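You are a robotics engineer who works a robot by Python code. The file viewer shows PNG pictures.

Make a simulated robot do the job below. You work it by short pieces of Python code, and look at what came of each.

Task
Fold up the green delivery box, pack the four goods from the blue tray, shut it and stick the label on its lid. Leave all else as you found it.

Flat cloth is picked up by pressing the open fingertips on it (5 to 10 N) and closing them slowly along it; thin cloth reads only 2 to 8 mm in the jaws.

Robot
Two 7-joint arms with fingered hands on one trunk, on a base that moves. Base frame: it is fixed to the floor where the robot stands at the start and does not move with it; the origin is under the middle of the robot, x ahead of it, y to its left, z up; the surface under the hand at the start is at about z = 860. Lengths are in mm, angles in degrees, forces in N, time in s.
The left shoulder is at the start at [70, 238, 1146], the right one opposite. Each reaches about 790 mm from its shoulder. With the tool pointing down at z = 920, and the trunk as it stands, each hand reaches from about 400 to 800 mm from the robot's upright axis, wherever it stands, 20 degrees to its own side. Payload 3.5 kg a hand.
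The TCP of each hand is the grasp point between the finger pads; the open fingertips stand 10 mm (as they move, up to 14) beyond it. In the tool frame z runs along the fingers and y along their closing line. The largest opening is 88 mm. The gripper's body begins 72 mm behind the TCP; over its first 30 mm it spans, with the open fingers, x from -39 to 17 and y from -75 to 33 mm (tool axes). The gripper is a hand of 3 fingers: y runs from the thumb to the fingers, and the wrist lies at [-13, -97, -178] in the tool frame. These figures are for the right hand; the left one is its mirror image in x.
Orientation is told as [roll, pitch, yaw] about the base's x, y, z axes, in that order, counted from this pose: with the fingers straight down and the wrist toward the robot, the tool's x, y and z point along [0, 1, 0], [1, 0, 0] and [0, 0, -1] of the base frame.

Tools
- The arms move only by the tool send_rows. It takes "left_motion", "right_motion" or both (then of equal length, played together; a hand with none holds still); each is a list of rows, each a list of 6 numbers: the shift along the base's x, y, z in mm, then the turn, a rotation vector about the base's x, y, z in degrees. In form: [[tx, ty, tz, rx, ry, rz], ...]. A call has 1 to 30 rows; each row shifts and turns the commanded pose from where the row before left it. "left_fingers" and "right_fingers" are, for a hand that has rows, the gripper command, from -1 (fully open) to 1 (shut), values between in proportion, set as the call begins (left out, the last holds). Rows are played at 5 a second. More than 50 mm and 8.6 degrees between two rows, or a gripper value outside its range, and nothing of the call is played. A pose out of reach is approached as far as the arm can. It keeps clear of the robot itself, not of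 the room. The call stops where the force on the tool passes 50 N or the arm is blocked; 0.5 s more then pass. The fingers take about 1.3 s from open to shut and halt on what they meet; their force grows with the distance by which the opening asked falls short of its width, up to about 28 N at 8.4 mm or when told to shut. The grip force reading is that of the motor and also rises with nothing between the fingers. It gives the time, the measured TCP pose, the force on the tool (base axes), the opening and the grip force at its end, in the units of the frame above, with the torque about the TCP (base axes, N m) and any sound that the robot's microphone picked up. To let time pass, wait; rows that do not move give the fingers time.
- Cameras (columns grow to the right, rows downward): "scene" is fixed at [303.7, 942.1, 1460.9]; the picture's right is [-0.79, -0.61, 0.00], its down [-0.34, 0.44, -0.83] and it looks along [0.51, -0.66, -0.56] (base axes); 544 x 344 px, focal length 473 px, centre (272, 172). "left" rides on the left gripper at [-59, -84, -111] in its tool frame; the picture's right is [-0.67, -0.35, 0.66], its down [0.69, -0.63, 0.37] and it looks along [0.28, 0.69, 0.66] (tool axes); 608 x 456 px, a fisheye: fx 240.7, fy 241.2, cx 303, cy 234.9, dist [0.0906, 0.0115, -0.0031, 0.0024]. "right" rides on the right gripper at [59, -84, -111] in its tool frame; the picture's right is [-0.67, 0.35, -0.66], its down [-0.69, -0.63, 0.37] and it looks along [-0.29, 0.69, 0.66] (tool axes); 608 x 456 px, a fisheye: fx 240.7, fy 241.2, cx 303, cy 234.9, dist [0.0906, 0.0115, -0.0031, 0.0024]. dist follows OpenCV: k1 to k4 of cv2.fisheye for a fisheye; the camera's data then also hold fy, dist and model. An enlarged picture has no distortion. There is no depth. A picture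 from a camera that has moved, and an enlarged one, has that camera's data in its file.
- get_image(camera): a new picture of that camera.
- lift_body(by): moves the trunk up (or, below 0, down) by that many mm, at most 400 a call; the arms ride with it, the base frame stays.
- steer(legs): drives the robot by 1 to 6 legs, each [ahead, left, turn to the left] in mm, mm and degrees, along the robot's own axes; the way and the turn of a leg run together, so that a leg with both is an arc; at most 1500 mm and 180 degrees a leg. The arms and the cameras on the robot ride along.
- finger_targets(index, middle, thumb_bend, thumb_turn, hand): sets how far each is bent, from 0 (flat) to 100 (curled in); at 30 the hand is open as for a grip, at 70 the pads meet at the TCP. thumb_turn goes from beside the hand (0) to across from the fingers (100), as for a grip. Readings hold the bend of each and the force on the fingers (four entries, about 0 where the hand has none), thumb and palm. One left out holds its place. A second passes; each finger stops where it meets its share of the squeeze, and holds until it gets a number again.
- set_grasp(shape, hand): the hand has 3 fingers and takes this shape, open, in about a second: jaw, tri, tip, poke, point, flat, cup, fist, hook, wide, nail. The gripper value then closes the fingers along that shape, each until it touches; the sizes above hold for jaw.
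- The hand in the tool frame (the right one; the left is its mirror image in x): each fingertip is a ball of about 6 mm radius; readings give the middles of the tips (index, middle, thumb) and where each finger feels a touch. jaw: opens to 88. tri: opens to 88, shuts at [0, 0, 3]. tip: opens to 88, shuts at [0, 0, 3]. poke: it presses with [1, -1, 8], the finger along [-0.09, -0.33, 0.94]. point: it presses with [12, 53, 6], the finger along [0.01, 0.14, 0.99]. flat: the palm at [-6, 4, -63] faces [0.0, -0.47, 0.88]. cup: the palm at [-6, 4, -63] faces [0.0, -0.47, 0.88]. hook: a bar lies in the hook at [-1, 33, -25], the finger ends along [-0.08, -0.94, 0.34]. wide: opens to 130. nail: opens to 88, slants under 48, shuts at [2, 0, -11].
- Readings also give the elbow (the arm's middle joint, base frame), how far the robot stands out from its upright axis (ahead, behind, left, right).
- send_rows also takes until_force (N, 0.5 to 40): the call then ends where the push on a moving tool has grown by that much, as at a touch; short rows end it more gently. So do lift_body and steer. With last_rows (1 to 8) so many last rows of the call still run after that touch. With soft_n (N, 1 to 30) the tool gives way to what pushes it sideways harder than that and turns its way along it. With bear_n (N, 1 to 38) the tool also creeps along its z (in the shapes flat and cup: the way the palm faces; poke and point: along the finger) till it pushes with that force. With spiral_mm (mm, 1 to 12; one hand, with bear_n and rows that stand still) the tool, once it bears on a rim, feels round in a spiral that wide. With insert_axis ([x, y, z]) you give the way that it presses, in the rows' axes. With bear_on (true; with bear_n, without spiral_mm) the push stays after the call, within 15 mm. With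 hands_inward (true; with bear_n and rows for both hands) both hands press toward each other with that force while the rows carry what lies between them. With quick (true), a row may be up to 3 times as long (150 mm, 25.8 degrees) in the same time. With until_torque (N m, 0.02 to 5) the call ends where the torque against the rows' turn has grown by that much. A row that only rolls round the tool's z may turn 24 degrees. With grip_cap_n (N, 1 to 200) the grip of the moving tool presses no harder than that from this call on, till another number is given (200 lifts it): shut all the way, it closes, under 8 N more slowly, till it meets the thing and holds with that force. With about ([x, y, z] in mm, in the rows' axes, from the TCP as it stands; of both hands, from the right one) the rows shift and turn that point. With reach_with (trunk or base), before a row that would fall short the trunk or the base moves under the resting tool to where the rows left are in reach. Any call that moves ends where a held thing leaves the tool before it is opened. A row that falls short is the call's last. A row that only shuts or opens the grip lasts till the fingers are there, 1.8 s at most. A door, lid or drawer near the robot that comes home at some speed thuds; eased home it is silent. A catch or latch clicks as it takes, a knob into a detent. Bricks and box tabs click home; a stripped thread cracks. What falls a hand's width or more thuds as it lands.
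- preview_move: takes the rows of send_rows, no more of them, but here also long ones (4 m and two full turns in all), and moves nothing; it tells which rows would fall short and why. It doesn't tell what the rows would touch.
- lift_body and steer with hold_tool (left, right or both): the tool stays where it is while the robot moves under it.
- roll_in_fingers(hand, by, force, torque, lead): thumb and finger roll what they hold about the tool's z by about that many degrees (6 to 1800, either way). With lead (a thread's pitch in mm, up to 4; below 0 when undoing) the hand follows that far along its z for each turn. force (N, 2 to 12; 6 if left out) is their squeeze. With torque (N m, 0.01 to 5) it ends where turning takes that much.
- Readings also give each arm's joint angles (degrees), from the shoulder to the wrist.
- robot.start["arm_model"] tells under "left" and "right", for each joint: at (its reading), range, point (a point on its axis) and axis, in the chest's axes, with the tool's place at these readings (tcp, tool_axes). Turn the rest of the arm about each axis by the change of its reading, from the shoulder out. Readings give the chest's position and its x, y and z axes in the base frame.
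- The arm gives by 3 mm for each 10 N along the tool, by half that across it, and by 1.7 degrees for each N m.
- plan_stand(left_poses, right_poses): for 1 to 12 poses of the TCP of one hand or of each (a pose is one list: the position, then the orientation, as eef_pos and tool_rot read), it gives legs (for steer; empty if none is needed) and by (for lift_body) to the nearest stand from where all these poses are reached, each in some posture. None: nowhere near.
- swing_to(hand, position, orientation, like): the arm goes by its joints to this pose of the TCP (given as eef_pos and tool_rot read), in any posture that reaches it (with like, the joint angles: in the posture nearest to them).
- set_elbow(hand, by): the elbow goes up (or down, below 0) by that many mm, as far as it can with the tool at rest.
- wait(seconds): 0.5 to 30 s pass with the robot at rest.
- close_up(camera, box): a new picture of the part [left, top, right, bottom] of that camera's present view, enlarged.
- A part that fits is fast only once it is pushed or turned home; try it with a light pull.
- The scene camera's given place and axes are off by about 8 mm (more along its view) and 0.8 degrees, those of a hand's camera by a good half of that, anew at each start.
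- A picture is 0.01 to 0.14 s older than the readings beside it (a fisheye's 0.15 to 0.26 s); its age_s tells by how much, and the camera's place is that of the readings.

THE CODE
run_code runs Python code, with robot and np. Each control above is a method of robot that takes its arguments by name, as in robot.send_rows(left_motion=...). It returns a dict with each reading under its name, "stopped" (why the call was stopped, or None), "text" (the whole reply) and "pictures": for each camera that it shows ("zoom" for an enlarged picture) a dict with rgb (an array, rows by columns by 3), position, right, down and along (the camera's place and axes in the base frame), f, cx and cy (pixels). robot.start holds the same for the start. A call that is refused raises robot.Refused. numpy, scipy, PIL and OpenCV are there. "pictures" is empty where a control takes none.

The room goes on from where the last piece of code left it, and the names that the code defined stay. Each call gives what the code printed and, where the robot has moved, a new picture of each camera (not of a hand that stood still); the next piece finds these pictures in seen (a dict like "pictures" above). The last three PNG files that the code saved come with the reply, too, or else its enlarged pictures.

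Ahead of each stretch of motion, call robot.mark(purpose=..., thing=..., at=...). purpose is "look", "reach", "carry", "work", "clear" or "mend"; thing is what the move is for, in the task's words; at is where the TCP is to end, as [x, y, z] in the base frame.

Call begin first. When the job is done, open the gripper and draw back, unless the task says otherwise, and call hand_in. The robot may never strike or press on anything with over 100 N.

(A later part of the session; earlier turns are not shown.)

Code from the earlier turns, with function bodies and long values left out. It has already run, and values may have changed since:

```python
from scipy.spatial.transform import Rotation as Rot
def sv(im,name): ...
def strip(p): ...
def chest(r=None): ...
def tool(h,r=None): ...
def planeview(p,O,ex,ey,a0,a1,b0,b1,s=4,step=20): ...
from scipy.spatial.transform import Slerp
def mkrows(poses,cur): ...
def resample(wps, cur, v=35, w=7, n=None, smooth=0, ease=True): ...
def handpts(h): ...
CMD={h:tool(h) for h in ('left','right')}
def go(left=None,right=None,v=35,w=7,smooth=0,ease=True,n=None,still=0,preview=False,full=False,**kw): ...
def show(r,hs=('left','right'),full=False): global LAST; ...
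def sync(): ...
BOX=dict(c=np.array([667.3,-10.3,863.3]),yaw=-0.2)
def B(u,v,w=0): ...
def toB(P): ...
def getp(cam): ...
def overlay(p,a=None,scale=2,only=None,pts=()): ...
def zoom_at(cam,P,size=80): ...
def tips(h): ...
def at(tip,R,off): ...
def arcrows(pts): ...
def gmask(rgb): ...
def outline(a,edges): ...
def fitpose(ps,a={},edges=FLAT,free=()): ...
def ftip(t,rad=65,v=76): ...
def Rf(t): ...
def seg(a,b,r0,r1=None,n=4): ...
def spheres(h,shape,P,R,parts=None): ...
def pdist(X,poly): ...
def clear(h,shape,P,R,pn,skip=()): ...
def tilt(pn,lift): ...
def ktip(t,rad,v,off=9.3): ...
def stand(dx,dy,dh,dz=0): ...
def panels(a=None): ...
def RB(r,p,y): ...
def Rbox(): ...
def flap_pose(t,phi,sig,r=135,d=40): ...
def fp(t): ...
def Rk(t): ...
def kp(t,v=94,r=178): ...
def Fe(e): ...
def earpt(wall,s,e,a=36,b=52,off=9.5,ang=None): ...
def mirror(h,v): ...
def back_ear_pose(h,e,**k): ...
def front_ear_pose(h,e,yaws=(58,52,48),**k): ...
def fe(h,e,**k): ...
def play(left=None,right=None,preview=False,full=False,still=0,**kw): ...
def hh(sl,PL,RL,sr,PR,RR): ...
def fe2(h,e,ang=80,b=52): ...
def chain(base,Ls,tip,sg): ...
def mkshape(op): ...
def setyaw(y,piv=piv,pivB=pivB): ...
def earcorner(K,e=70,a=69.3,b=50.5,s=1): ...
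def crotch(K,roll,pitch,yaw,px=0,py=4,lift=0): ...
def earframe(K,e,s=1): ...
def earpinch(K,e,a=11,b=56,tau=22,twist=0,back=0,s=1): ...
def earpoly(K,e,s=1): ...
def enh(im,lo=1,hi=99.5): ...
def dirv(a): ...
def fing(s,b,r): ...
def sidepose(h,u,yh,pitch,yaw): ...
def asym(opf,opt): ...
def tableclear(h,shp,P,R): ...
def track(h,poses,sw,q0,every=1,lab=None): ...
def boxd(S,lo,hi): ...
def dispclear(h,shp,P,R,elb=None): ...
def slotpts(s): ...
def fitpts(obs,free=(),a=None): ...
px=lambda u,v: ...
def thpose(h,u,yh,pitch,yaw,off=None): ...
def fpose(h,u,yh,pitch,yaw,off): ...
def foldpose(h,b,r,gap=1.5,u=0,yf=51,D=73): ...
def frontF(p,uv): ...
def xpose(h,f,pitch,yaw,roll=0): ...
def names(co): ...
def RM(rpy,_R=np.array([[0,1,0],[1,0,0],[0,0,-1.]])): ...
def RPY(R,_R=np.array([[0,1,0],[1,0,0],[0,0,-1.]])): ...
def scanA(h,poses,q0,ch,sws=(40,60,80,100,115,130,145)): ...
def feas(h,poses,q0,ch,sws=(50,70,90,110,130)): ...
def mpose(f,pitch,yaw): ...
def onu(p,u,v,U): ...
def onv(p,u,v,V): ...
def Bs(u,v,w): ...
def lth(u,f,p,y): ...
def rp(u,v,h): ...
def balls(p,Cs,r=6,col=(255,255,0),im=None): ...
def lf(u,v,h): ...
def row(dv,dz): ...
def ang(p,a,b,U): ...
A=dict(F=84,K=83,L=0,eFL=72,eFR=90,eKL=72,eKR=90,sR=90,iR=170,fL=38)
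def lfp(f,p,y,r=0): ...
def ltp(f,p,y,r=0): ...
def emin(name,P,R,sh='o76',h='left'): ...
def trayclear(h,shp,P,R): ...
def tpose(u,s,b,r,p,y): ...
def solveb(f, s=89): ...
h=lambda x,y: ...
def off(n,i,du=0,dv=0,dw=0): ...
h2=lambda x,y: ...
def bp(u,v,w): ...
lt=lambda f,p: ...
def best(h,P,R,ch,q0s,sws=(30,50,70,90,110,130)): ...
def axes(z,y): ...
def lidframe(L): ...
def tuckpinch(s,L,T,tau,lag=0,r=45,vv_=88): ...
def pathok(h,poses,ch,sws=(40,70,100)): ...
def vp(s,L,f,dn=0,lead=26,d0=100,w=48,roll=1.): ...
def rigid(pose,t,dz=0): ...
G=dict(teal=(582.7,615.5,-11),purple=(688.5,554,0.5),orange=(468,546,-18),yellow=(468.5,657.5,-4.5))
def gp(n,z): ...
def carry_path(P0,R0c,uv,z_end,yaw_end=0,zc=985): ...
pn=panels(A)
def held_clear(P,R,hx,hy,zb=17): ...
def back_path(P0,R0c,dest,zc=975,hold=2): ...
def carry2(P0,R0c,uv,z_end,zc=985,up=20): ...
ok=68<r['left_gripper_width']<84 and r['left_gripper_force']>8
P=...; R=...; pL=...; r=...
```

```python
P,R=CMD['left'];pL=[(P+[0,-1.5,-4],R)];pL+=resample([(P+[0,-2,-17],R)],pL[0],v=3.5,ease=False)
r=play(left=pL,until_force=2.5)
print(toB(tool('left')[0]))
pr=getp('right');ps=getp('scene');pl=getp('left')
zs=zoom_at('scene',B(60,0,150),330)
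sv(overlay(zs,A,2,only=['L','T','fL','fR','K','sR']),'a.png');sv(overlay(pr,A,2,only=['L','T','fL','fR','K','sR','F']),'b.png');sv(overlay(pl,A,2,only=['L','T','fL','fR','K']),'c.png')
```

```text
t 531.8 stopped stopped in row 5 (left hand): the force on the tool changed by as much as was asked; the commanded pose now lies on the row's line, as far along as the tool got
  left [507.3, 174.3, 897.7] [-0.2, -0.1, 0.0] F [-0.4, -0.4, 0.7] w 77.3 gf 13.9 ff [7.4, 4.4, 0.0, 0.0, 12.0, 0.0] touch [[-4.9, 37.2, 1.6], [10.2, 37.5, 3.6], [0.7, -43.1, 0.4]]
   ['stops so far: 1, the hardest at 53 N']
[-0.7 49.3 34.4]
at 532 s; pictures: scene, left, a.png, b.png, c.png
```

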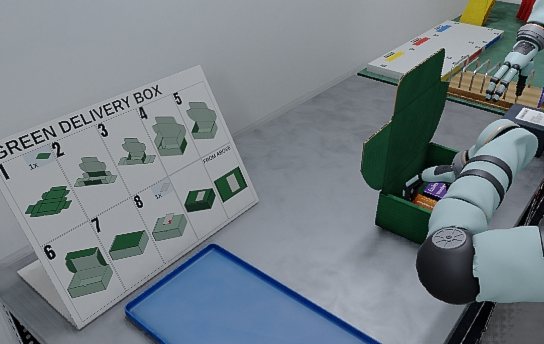

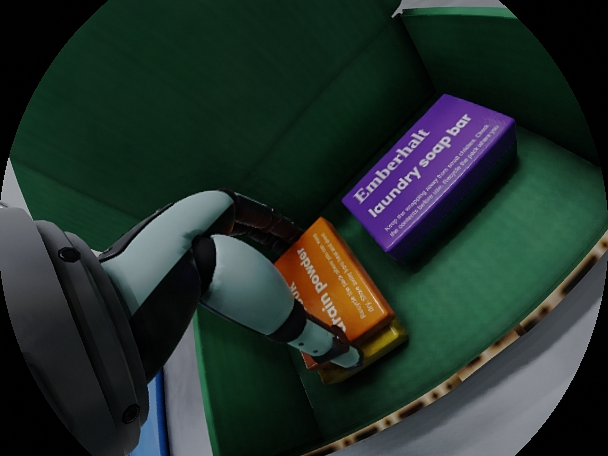

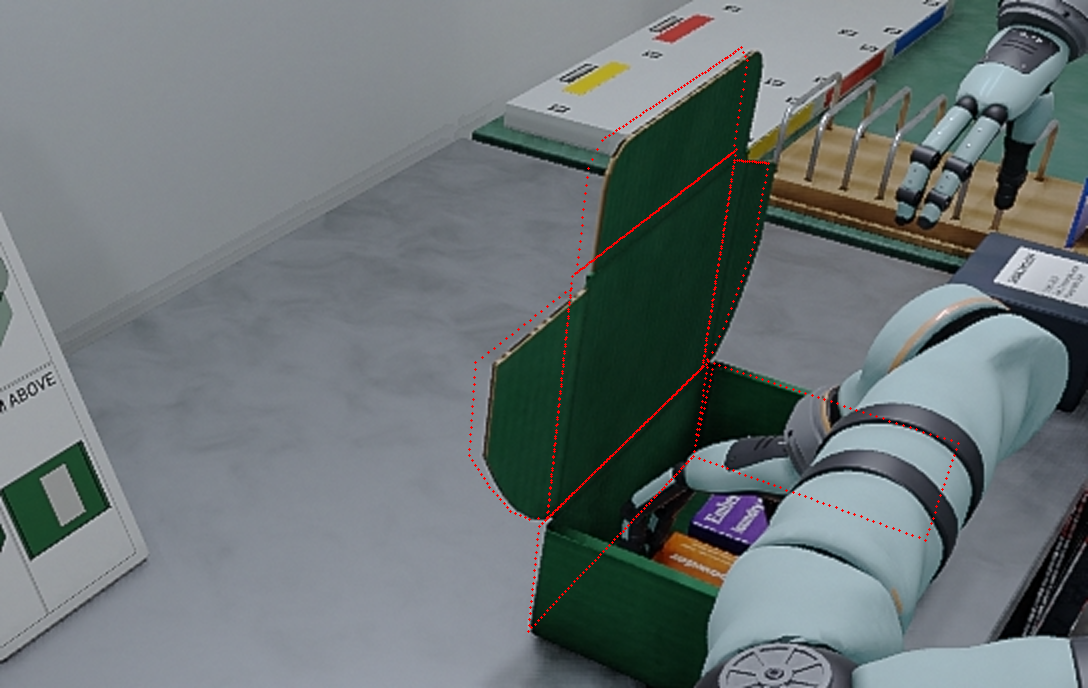

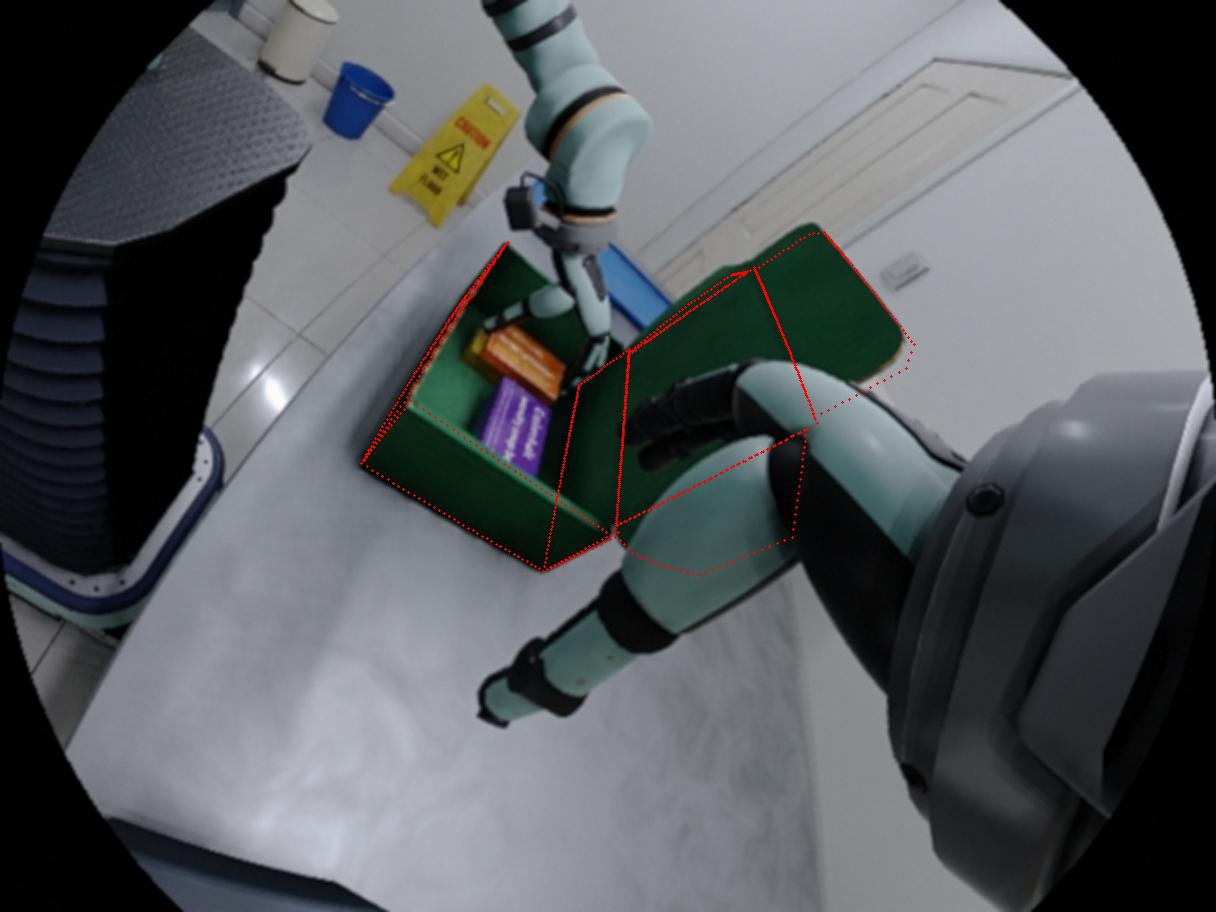

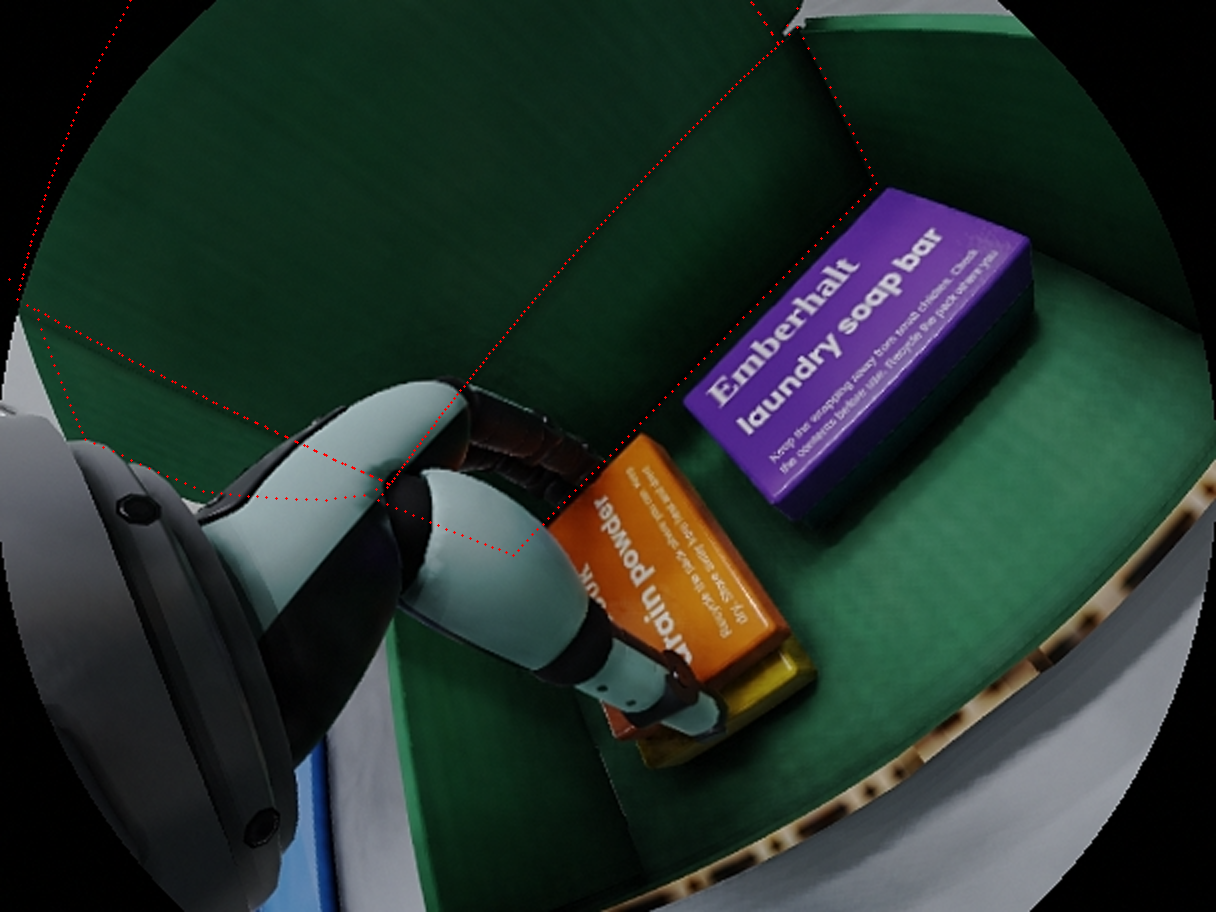

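```python
x=fitpose([zs,pr],dict(A,K=89,L=0),[('T',[1,2,3,4,5]),('fL',[1,2,3,4,5]),('sL',[0]),('sR',[0,3])],('K','L','fL'))
A.update(K=x[3],L=x[4],fL=x[5]);print(BOX,{k:round(float(v),1) for k,v in A.items()})
pn=panels(A);print([toB(p).round(1) for p in pn['L']],[toB(p).round(1) for p in pn['T'][2:4]],[toB(p).round(1) for p in pn['fL'][4:6]])
sv(overlay(zs,A,2,only=['L','T','fL','fR','K','sR','sL']),'a.png');sv(overlay(pr,A,2,only=['L','T','fL','fR','K','sR','F']),'b.png')
def tp(L,T,pitch,v_=65,r=47,yaw=0):
    o,d,n=lidframe(L);_,d2,n2=lidframe(L+T);return B(*(o+154*d+r*d2+np.array([0,v_,0]))),RB(0,pitch,yaw)
P,R=CMD['left']
W=[(P+[0,0,110],R),(B(10,62,280),RB(0,-12,0)),(B(62,65,322),RB(0,-16,0)),(B(76,65,305),RB(0,-16,0)),tp(0,0,-16)]+[tp(0,T,-16-T*.62) for T in (20,40,60,80,98)]
r=play(left=W,preview=True)
ch=chest();print(pathok('left',W[3:],ch))
```

```text
pose [525.42, 123.97, 0.85, 102.23, -13.23, -14.87] inliers 107 of 216
{'c': array([525.4, 124. , 863.3]), 'yaw': np.float64(0.8495681605238252)} {'F': 88.0, 'K': 102.2, 'L': -13.2, 'eFL': 90.0, 'eFR': 90.0, 'eKL': 90.0, 'eKR': 90.0, 'sR': 90.0, 'iR': 180.0, 'fL': -14.9, 'sL': 90.0, 'iL': 180.0}
[array([  63.7, -112.5,   73.8]), array([ 63.7, 112.5,  73.8]), array([ 66.4, 112.5, 227.8]), array([  66.4, -112.5,  227.8])] [array([ 67.4, 107. , 285.8]), array([ 67.6,  93. , 296.8])] [array([ 81.8, 176.2, 140.5]), array([ 82.8, 176.2, 197.5])]
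10 rows: every row is in reach
left fingertips at the last pose, as now bent (base frame): [[571.0, 184.0, 1122.0], [570.0, 199.0, 1123.0], [549.0, 190.0, 1036.0]]
{'B': (15, 40, [134, 53, -101, 104, 94, -78, 110], [39, 23, -46, 124, -39, -80, 89])}
at 532 s; pictures: scene, a.png, b.png
```

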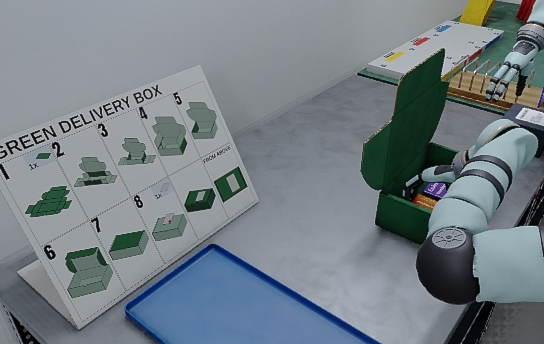

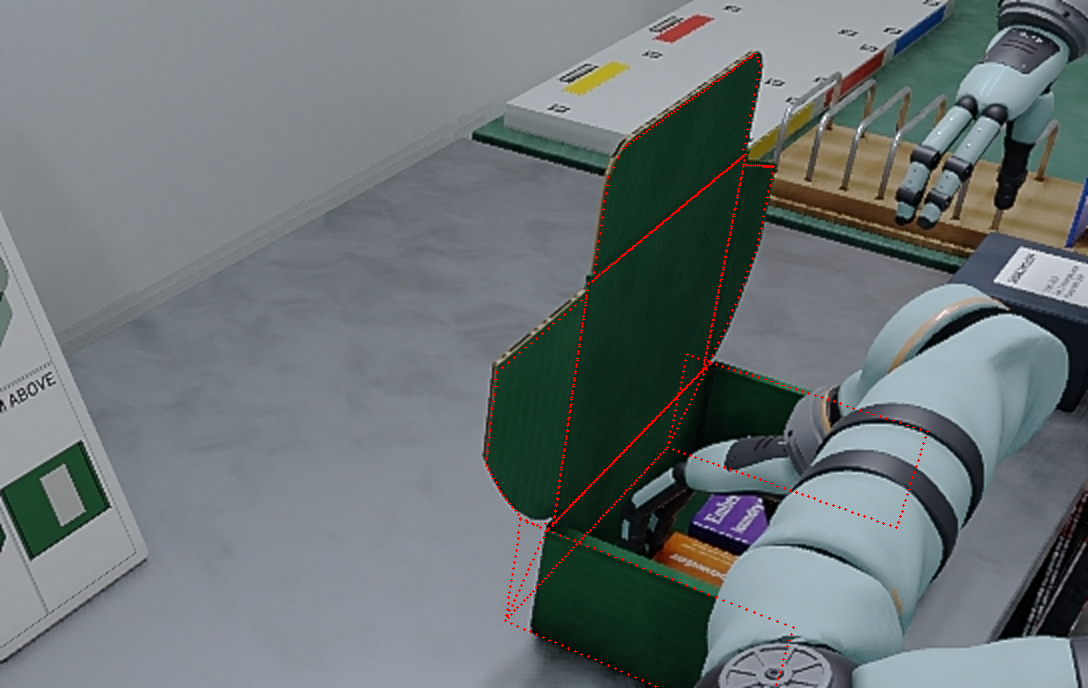

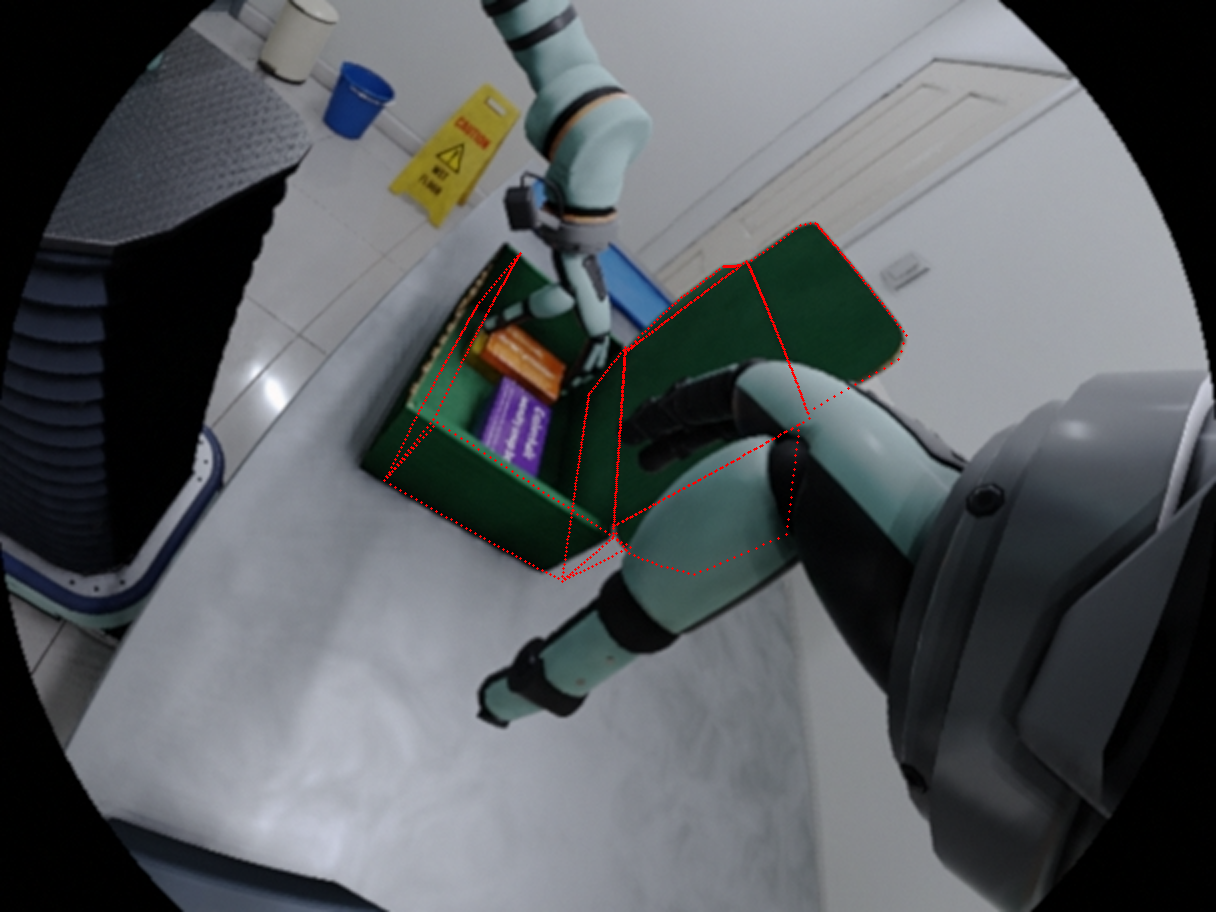

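```python
BOX['c'][:2]=[508.2,124];BOX['yaw']=0.8;A.update(K=89.6,L=-0.6,fL=-15,F=88)
pn=panels(A);print([toB(p).round(1) for p in pn['L']],[toB(p).round(1) for p in pn['T'][2:4]])
T50=np.array([0,-31.3,2.5]);F50=np.array([2,31.3,3.2])
def vR(s,L,dn,lead):
    o,d,n=lidframe(L);e=np.array([0,s,0.]);l=np.radians(lead);y=n*np.cos(l)-e*np.sin(l);z=-e*np.cos(l)-n*np.sin(l)
    z=z*np.cos(np.radians(dn))-d*np.sin(np.radians(dn));return Rbox()@axes(z,y)
def vth(s,L,f,d0=100,w=45,gap=0):
    o,d,n=lidframe(L);fr=np.radians(f);e=np.array([0,s,0.]);fd=e*np.cos(fr)-n*np.sin(fr);fn=n*np.cos(fr)+e*np.sin(fr)
    return B(*(o+d0*d+112.5*e+w*fd+(7.6+gap)*fn))
def vp(s,L,f,dn=10,lead=26,d0=100,w=45,gap=0,LR=None): return at(vth(s,L,f,d0,w,gap),vR(s,L if LR is None else LR,dn,lead),T50)
def mn(h,shape,P,R,pn,skip=('base',)):
    c=clear(h,shape,P,R,pn,skip=skip);k=min(c,key=lambda k:c[k][1]);return (k,)+c[k]
P,R=CMD['left']
WL=[(P+[-2,0,95],R),(B(3,60,270),RB(0,-12,0)),(B(45,65,318),RB(0,-16,0))]
pL=[(P,R)]*1+resample(WL,CMD['left'],v=36,w=6,smooth=1)
Rf=vR(-1,0,10,26);PRc,RRc=CMD['right'];sl=Slerp([0,1],Rot.from_matrix([RRc,Rf]))
WR=[(B(45,-240,185),sl(.55).as_matrix()),(B(128,-205,176),Rf)]
pR=resample(WR,CMD['right'],v=36,w=7.5,smooth=1)
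N=max(len(pL),len(pR));pL=[(P,R)]+resample(WL,CMD['left'],n=N-1,smooth=1);pR=resample(WR,CMD['right'],v=36,w=7.5,n=N,smooth=1)
for a,b in zip(pL,pR): print(toB(a[0]).round(),mn('left','o88',*a,pn),toB(b[0]).round(),mn('right','o70',*b,pn),dispclear('right','o70',*b))
r=play(left=pL,right=pR,preview=True)
seq=[pR[-1],vp(-1,0,0,gap=8)]+[vp(-1,0,f) for f in (0,30,60,93)]+[vp(-1,L,92,w=48,LR=L*.7) for L in (20,40,55)]
r=play(right=[pR[len(pR)//2]]+seq,preview=True)
print(pathok('right',seq,chest()))
for (Pp,Rp),(L,f) in zip(seq,[(0,0),(0,0),(0,0),(0,30),(0,60),(0,93),(20,92),(40,92),(55,92)]): print(toB(Pp).round(),clear('right','o50',Pp,Rp,panels(dict(A,L=L,fR=f,T=50)),skip=('base',)))
```

```text
[array([  80.2, -112.5,   75.5]), array([ 80.2, 112.5,  75.5]), array([ 82.9, 112.5, 229.5]), array([  82.9, -112.5,  229.5])] [array([ 83.9, 107. , 287.5]), array([ 84.1,  93. , 298.5])]
[-0. 50. 34.] ('mid', 'K', 20) [ -22. -233.  177.] ('mid', 'fR', 74) (122, 134)
[-1. 50. 51.] ('mid', 'K', 20) [ -12. -234.  178.] ('mid', 'fR', 62) (122, 135)
[-1. 50. 75.] ('mid', 'L', 21) [  -1. -235.  179.] ('mid', 'fR', 49) (123, 137)
[ -2.  50. 103.] ('mid', 'L', 22) [  10. -236.  181.] ('mid', 'fR', 39) (124, 140)
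[ -2.  51. 130.] ('mid', 'L', 23) [  21. -238.  182.] ('mid', 'fR', 31) (126, 143)
[ -1.  52. 157.] ('mid', 'L', 23) [  33. -239.  184.] ('mid', 'fR', 27) (129, 148)
[ -0.  54. 184.] ('mid', 'L', 23) [  45. -238.  184.] ('idx', 'fR', 23) (133, 154)
[  1.  56. 211.] ('mid', 'L', 23) [  59. -234.  183.] ('idx', 'fR', 18) (140, 162)
[  2.  58. 239.] ('mid', 'T', 23) [  74. -228.  182.] ('idx', 'fR', 22) (148, 170)
[  6.  60. 264.] ('idx', 'T', 20) [  90. -221.  180.] ('idx', 'fR', 34) (149, 165)
[ 19.  62. 287.] ('idx', 'T', 9) [ 105. -215.  178.] ('idx', 'fR', 49) (143, 161)
[ 34.  64. 305.] ('idx', 'T', 10) [ 118. -209.  177.] ('th', 'fR', 40) (136, 156)
[ 45.  65. 318.] ('idx', 'T', 25) [ 128. -205.  176.] ('th', 'fR', 35) (135, 155)
13 rows: every row is in reach
left fingertips at the last pose, as now bent (base frame): [[592.0, 185.0, 1187.0], [592.0, 200.0, 1189.0], [506.0, 190.0, 1165.0]]
right fingertips at the last pose, as now bent (base frame): [[688.0, -55.0, 1044.0], [688.0, -55.0, 1030.0], [590.0, -105.0, 1039.0]]
10 rows: every row is in reach
right fingertips at the last pose, as now bent (base frame): [[538.0, 41.0, 1008.0], [547.0, 41.0, 997.0], [465.0, -9.0, 943.0]]
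{'B': (13, 40, [57, 41, -10, 51, 151, -100, 37], [25, 35, -8, 100, 136, -68, -4]), 'A': (25, 100, [75, 59, -75, 52, -23, 83, 139], [57, 71, -70, 102, 7, 45, 87])}
[ 128. -205.  176.] {'idx': ('fR', 66), 'mid': ('fR', 68), 'th': ('fR', 34), 'palm': ('fR', 107), 'body': ('fR', 118)}
[ 125. -146.  174.] {'idx': ('fR', 63), 'mid': ('fR', 64), 'th': ('fR', 7), 'palm': ('fR', 63), 'body': ('fR', 64)}
[ 117. -146.  174.] {'idx': ('fR', 55), 'mid': ('fR', 56), 'th': ('fR', -1), 'palm': ('fR', 57), 'body': ('fR', 60)}
[  94. -144.  174.] {'idx': ('fR', 34), 'mid': ('fR', 36), 'th': ('fR', 0), 'palm': ('fR', 68), 'body': ('fR', 70)}
[  75. -130.  174.] {'idx': ('L', 12), 'mid': ('L', 14), 'th': ('fR', -1), 'palm': ('fR', 69), 'body': ('fR', 82)}
[  64. -106.  174.] {'idx': ('L', 2), 'mid': ('L', 3), 'th': ('fR', 0), 'palm': ('fR', 44), 'body': ('fR', 76)}
[  29. -107.  159.] {'idx': ('L', -1), 'mid': ('L', -1), 'th': ('fR', 0), 'palm': ('L', 43), 'body': ('fR', 77)}
[   5. -107.  134.] {'idx': ('L', -2), 'mid': ('L', -4), 'th': ('fR', 0), 'palm': ('L', 43), 'body': ('fR', 77)}
[  -6. -107.  110.] {'idx': ('L', -3), 'mid': ('L', -6), 'th': ('fR', 0), 'palm': ('fR', 43), 'body': ('sR', 75)}
at 532 s; pictures: scene
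```

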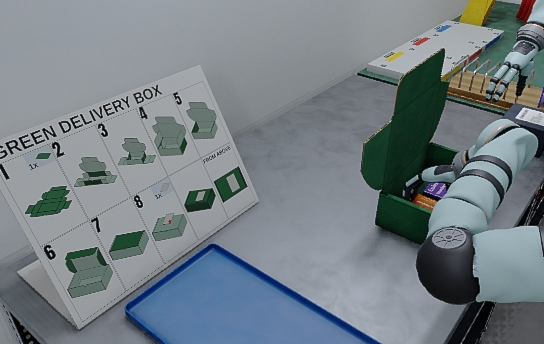

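```python
P,R=CMD['left']
WL=[(P+[-3,0,95],R),(B(-4,60,285),RB(0,-12,0)),(B(45,65,322),RB(0,-16,0))]
WR=[(B(45,-248,185),sl(.55).as_matrix()),(B(126,-200,176),Rf)]
N=14
pL=[(P,R)]+resample(WL,CMD['left'],n=N-1,smooth=1);pR=resample(WR,CMD['right'],v=36,w=7.5,n=N,smooth=1)
print([mn('left','o88',*a,pn)[2] for a in pL],[mn('right','o50',*b,pn)[2] for b in pR])
robot.mark(purpose='reach',thing='tuck flap and side flap of the lid',at=[float(x) for x in B(83,65,275)])
r=play(left=pL,right=pR,left_fingers=1-2*92/130,right_fingers=1-2*50/130,full=True)
pl=getp('left');pr=getp('right');zs=zoom_at('scene',B(60,0,150),330)
sv(overlay(pl,A,2,only=['L','T','fL','fR','K']),'a.png');sv(overlay(pr,A,2,only=['L','T','fR','sR']),'b.png');sv(overlay(zs,A,2,only=['L','T','fL','fR','sL']),'c.png')
```

```text
[20, 20, 21, 22, 24, 25, 26, 27, 28, 29, 26, 15, 18, 29] [78, 67, 57, 49, 44, 40, 38, 34, 27, 25, 31, 40, 31, 28]
t 535.2 stopped None
  left [550.6, 188.6, 1184.8] [0.2, -15.9, 0.7] F [0.0, -0.5, -0.4] w 92.8 gf 0.0 ff [0.0, 0.0, 0.1, 0.0, 0.0, 0.0] touch None
     q [100.6, 46.0, -49.3, 113.2, 104.4, -133.8, 126.2] elbow [393.5, 465.8, 1224.1] wide bend [30.0, 29.0, 38.0, 97.0] tips [[-5.1, 50.5, 0.8], [9.4, 52.1, 2.5], [0.7, -52.3, -0.3]]
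  right [638.5, -74.3, 1039.8] [80.1, 0.3, 26.9] F [-0.7, -0.2, 0.0] w 49.7 gf 0.1 ff [0.0, 0.1, 0.0, 0.0, 0.1, 0.0] touch None
     q [54.9, 38.6, -4.1, 55.2, -95.8, 101.3, 158.1] elbow [344.4, -247.4, 1016.1] wide bend [48.0, 47.0, 48.0, 100.0] tips [[5.1, 30.6, 3.1], [-9.0, 30.4, 3.9], [-0.7, -31.0, 3.1]]
   ['stops so far: 1, the hardest at 53 N']
   base [45.0, 130.7, 0.3] chest [60.4, 131.3, 1147.3] [-223.0, 232.0]
at 535 s; pictures: scene, right, left, a.png, b.png, c.png
```

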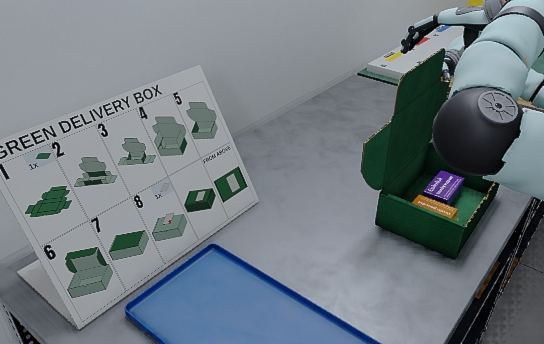

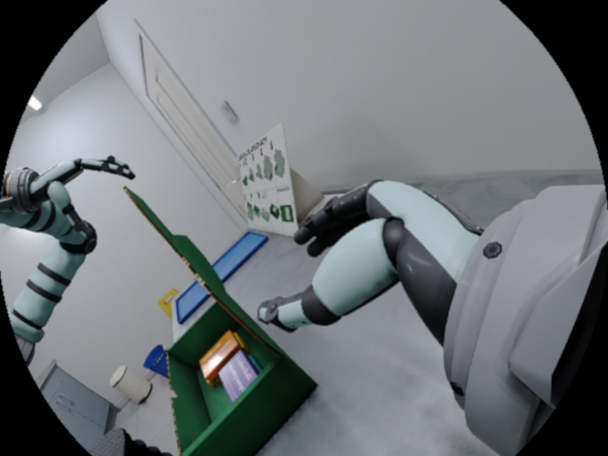

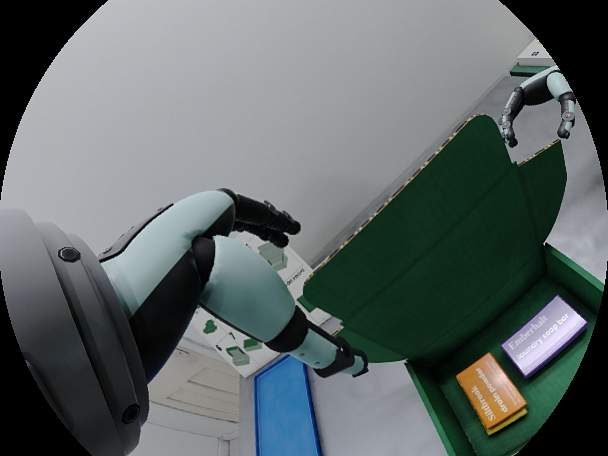

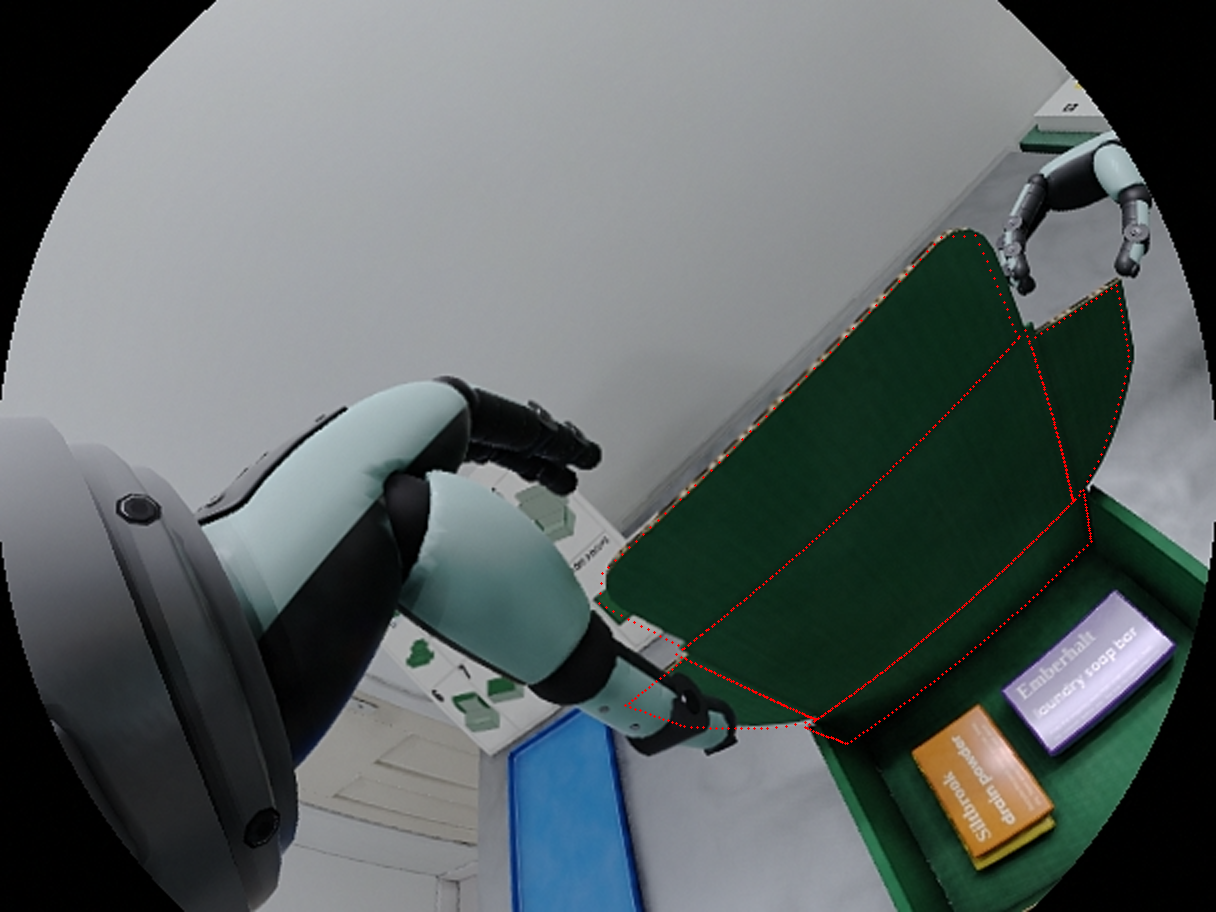

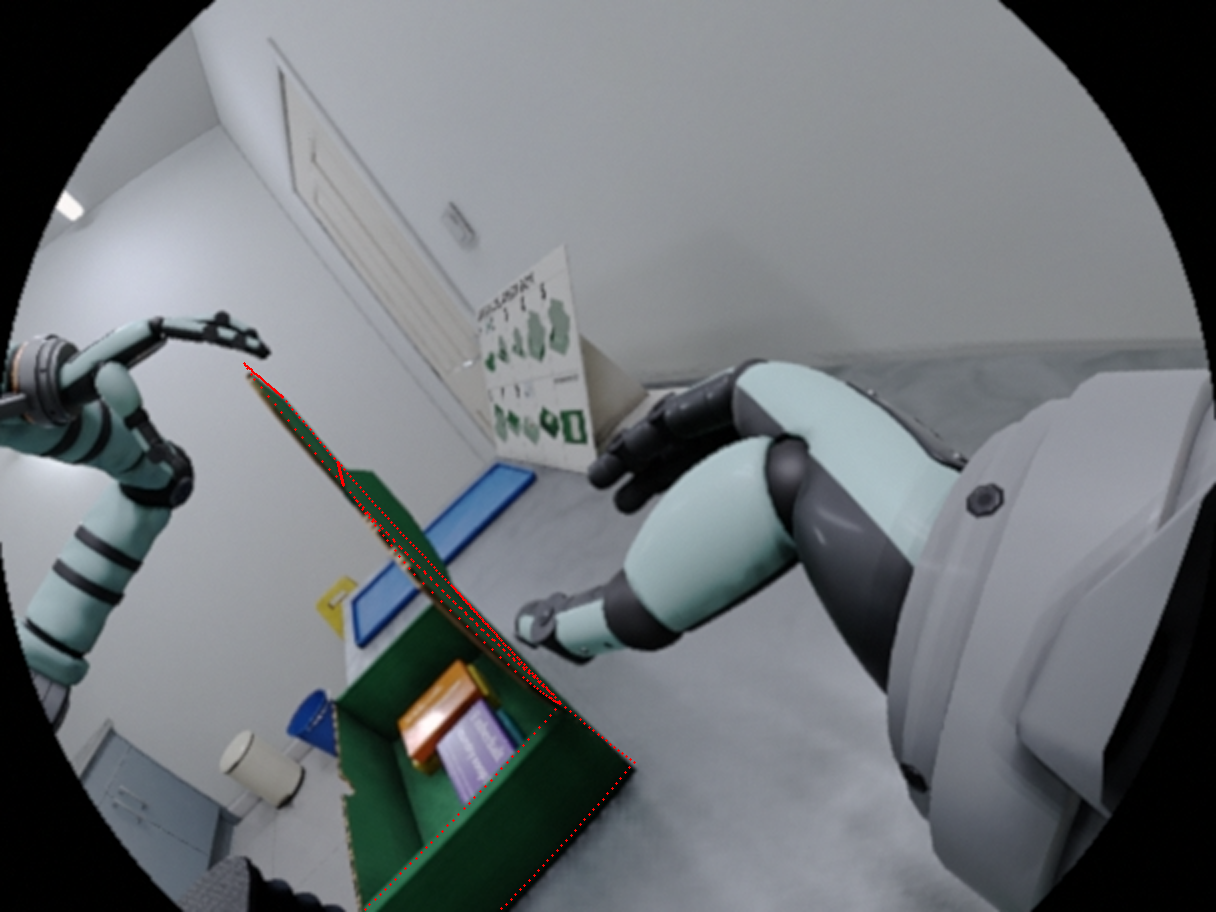

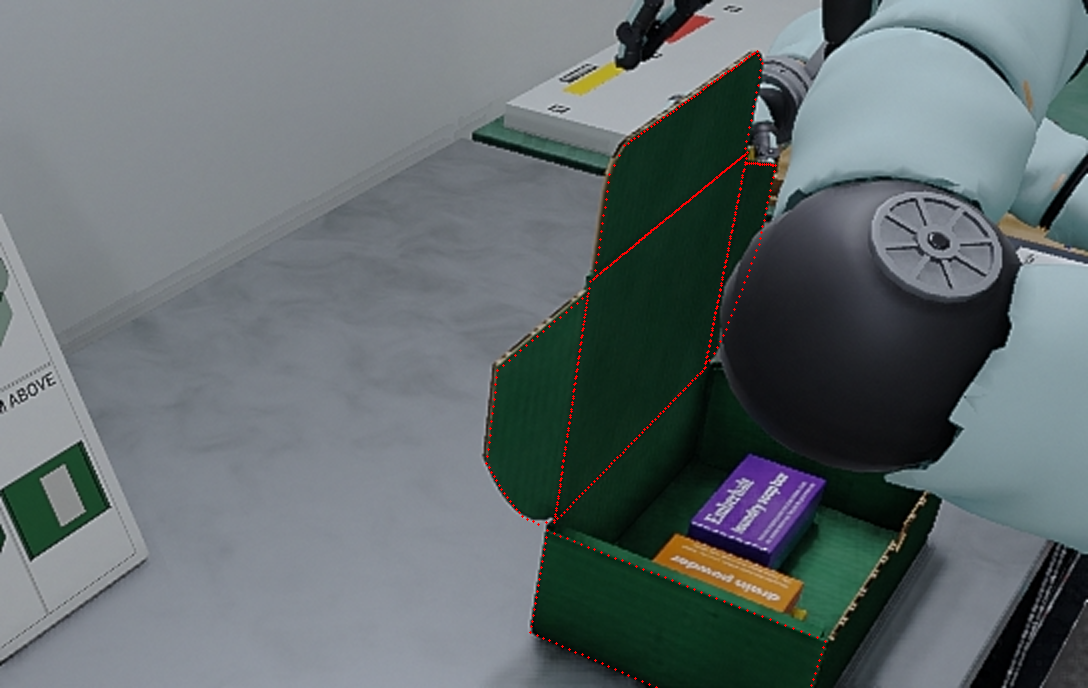

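```python
HH=75.
g0=tp(-0.7,0,-16,r=47)
pL=resample([(B(80,65,316),RB(0,-16,0)),(B(82.5,65,298),RB(0,-16,0)),g0],CMD['left'],v=17,smooth=0,ease=False)
pR=resample([vp(-1,0,0,gap=9)],CMD['right'],n=len(pL))
print([toB(a[0]).round() for a in pL])
robot.mark(purpose='reach',thing='tuck flap of the lid',at=[float(x) for x in g0[0]])
r=play(left=pL,right=pR,left_fingers=1-2*34/130,grip_cap_n=200)
if not r['stopped']:
    r=play(left=[CMD['left']],left_fingers=1,still=3,full=True)
    print(toB(tool('left')[0]).round(1),[toB(t).round(1) for t in tips('left')])
pl=getp('left');pr=getp('right')
sv(overlay(pl,A,2,only=['L','T','fL','fR','K']),'a.png');sv(overlay(pr,A,2,only=['L','T','fR','sR']),'b.png')
pT=[tp(0,T,-16-T*.62,r=46) for T in (6,16,28,40,52,64,76,87,96,100)]
r=play(left=pT,preview=True)
```

```text
[array([ 60.,  65., 319.]), array([ 75.,  65., 317.]), array([ 81.,  65., 306.]), array([ 83.,  65., 291.]), array([ 83.,  65., 276.])]
t 536.7 stopped None
  left [589.3, 190.2, 1138.7] [0.2, -15.9, 0.7] F [0.1, 0.3, 0.0] w 33.1 gf 0.0 ff [0.1, 0.0, 0.0, 0.0, 0.0, 0.0] touch None
  right [636.6, -19.4, 1038.4] [80.0, 0.4, 27.0] F [0.1, 0.9, -0.1] w 49.7 gf 0.1 ff [0.0, 0.0, 0.0, 0.1, 0.1, 0.0] touch None
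   ['stops so far: 1, the hardest at 53 N']
t 539.0 stopped None
  left [589.8, 189.8, 1138.6] [0.1, -15.8, 0.7] F [0.3, -1.1, 0.4] w 0.0 gf 28.2 ff [18.3, 9.7, 0.0, 0.0, 28.0, 0.0] touch [[-5.4, 0.2, 2.5], [10.8, 0.5, 2.0], [0.7, -3.2, 3.2]]
     q [90.7, 41.8, -47.5, 109.6, 89.7, -128.1, 116.8] elbow [403.6, 462.0, 1172.4] wide bend [70.0, 71.0, 70.0, 100.0] tips [[-4.3, 3.1, 2.4], [9.9, 4.5, 3.1], [0.1, -5.4, 2.0]]
   ['stops so far: 1, the hardest at 53 N']
   base [45.0, 130.7, 0.3] chest [61.9, 133.0, 1148.2] [-223.0, 232.0]
[ 82.5  64.7 275.3] [array([ 86.1,  60.4, 273.8]), array([ 87.7,  74.6, 273.6]), array([ 77.9,  64.8, 271.9])]
10 rows: every row is in reach
left fingertips at the last pose, as now bent (base frame): [[545.0, 184.0, 1085.0], [545.0, 200.0, 1086.0], [543.0, 189.0, 1077.0]]
at 539 s; pictures: scene, right, left, a.png, b.png
```

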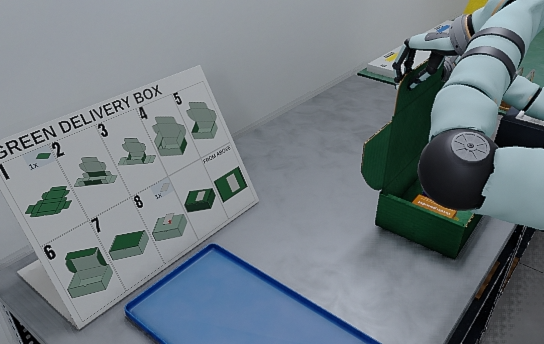

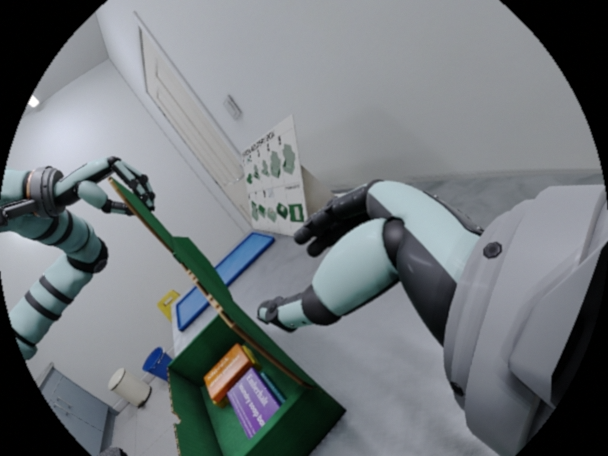

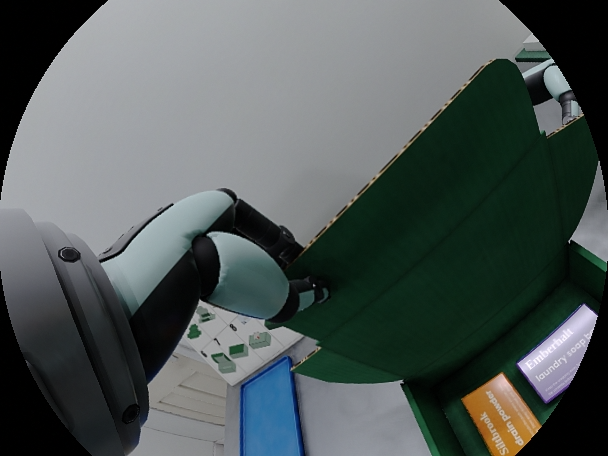

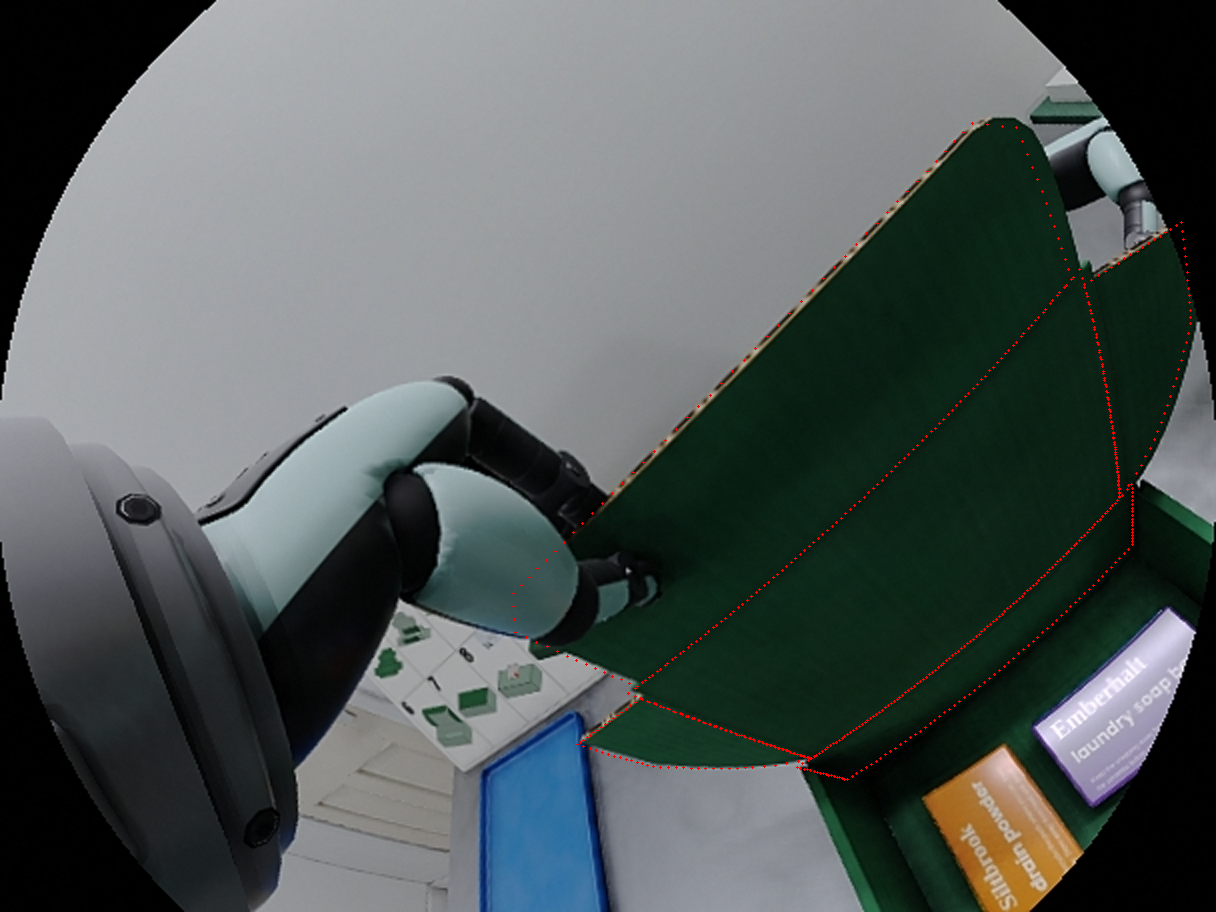

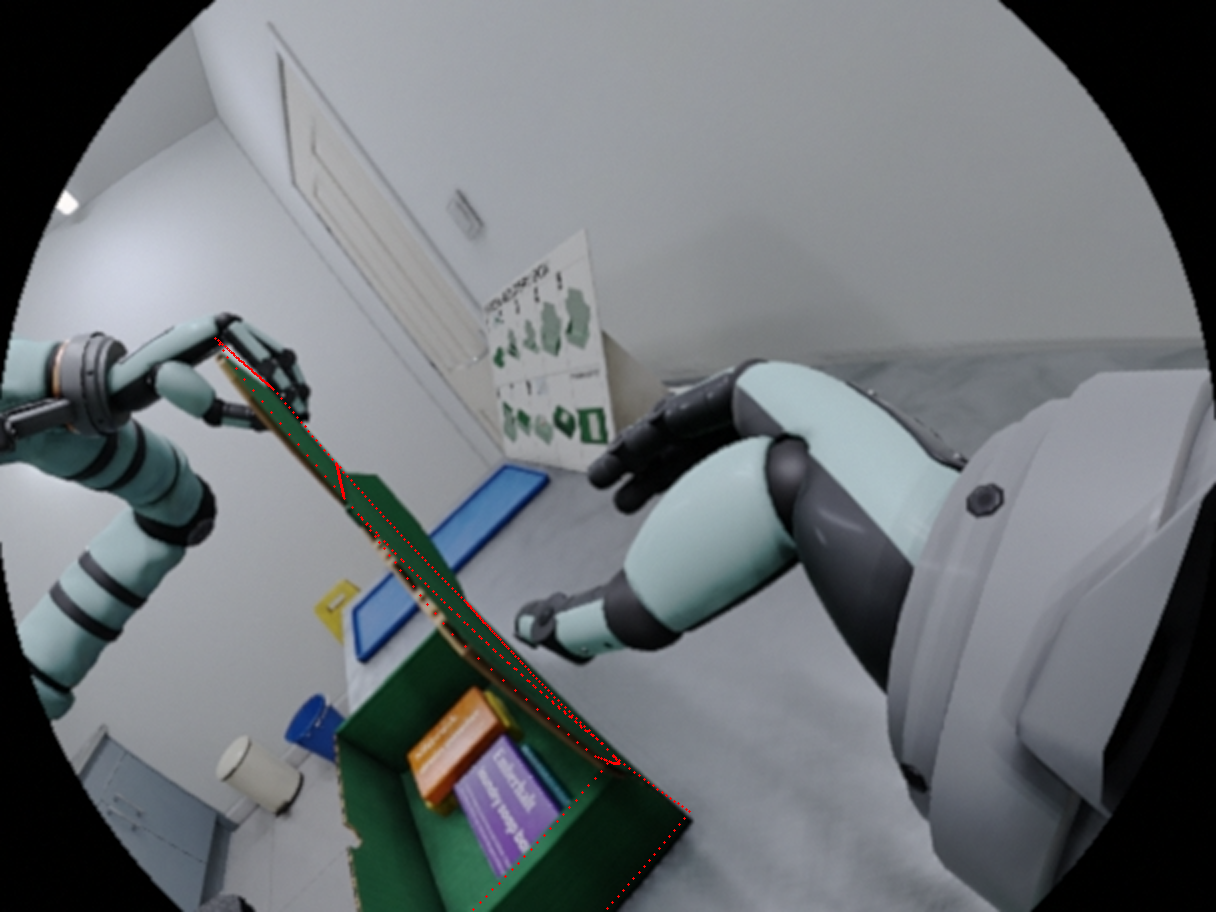

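```python
def tp2(L,T,pitch,v_=65,r=44):
    o,d,n=lidframe(L);_,d2,n2=lidframe(L+T);return at(B(*(o+154*d+r*d2+np.array([0,v_,0]))),RB(0,pitch,0),[0,0,2.5])
pT=[tp2(-1,T,p) for T,p in ((6,-23),(14,-30),(22,-37),(30,-43),(39,-49),(48,-55),(57,-60),(66,-65),(75,-69),(84,-73),(93,-77),(100,-80))]
robot.mark(purpose='work',thing='tuck flap of the lid',at=[float(x) for x in pT[-1][0]])
r=play(left=pT,until_force=20,full=True)
print(toB(tool('left')[0]).round(1),[toB(t).round(1) for t in tips('left')])
pl=getp('left');pr=getp('right');a=dict(A,L=-1.5,T=100)
sv(overlay(pl,a,2,only=['L','T','fL','fR','K']),'a.png');sv(overlay(pr,a,2,only=['L','T','fR','sR']),'b.png')
```

```text
t 542.7 stopped None
  left [541.4, 188.6, 1090.3] [-0.7, -80.8, 1.6] F [-1.3, 1.4, 10.7] w 0.0 gf 28.3 ff [21.4, 16.1, 0.0, 0.1, 26.6, 0.0] touch [[-4.9, 1.6, 3.9], [12.1, 1.5, 7.3], [-0.4, -2.7, 0.6]]
     q [76.7, 40.7, -86.5, 127.1, 2.4, -136.9, 143.0] elbow [390.8, 477.3, 1077.8] wide bend [70.0, 70.0, 70.0, 100.0] tips [[-4.8, 4.7, 3.5], [10.4, 3.8, 4.0], [0.1, -5.4, 2.0]]
   ['stops so far: 1, the hardest at 53 N']
   base [45.0, 130.7, 0.3] chest [59.7, 131.8, 1145.1] [-223.0, 232.0]
[ 34.1  64.1 227. ] [array([ 38.3,  59.3, 231.1]), array([ 38.6,  74.5, 230.1]), array([ 35.2,  64.2, 221.3])]
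at 543 s; pictures: scene, left, a.png, b.png
```

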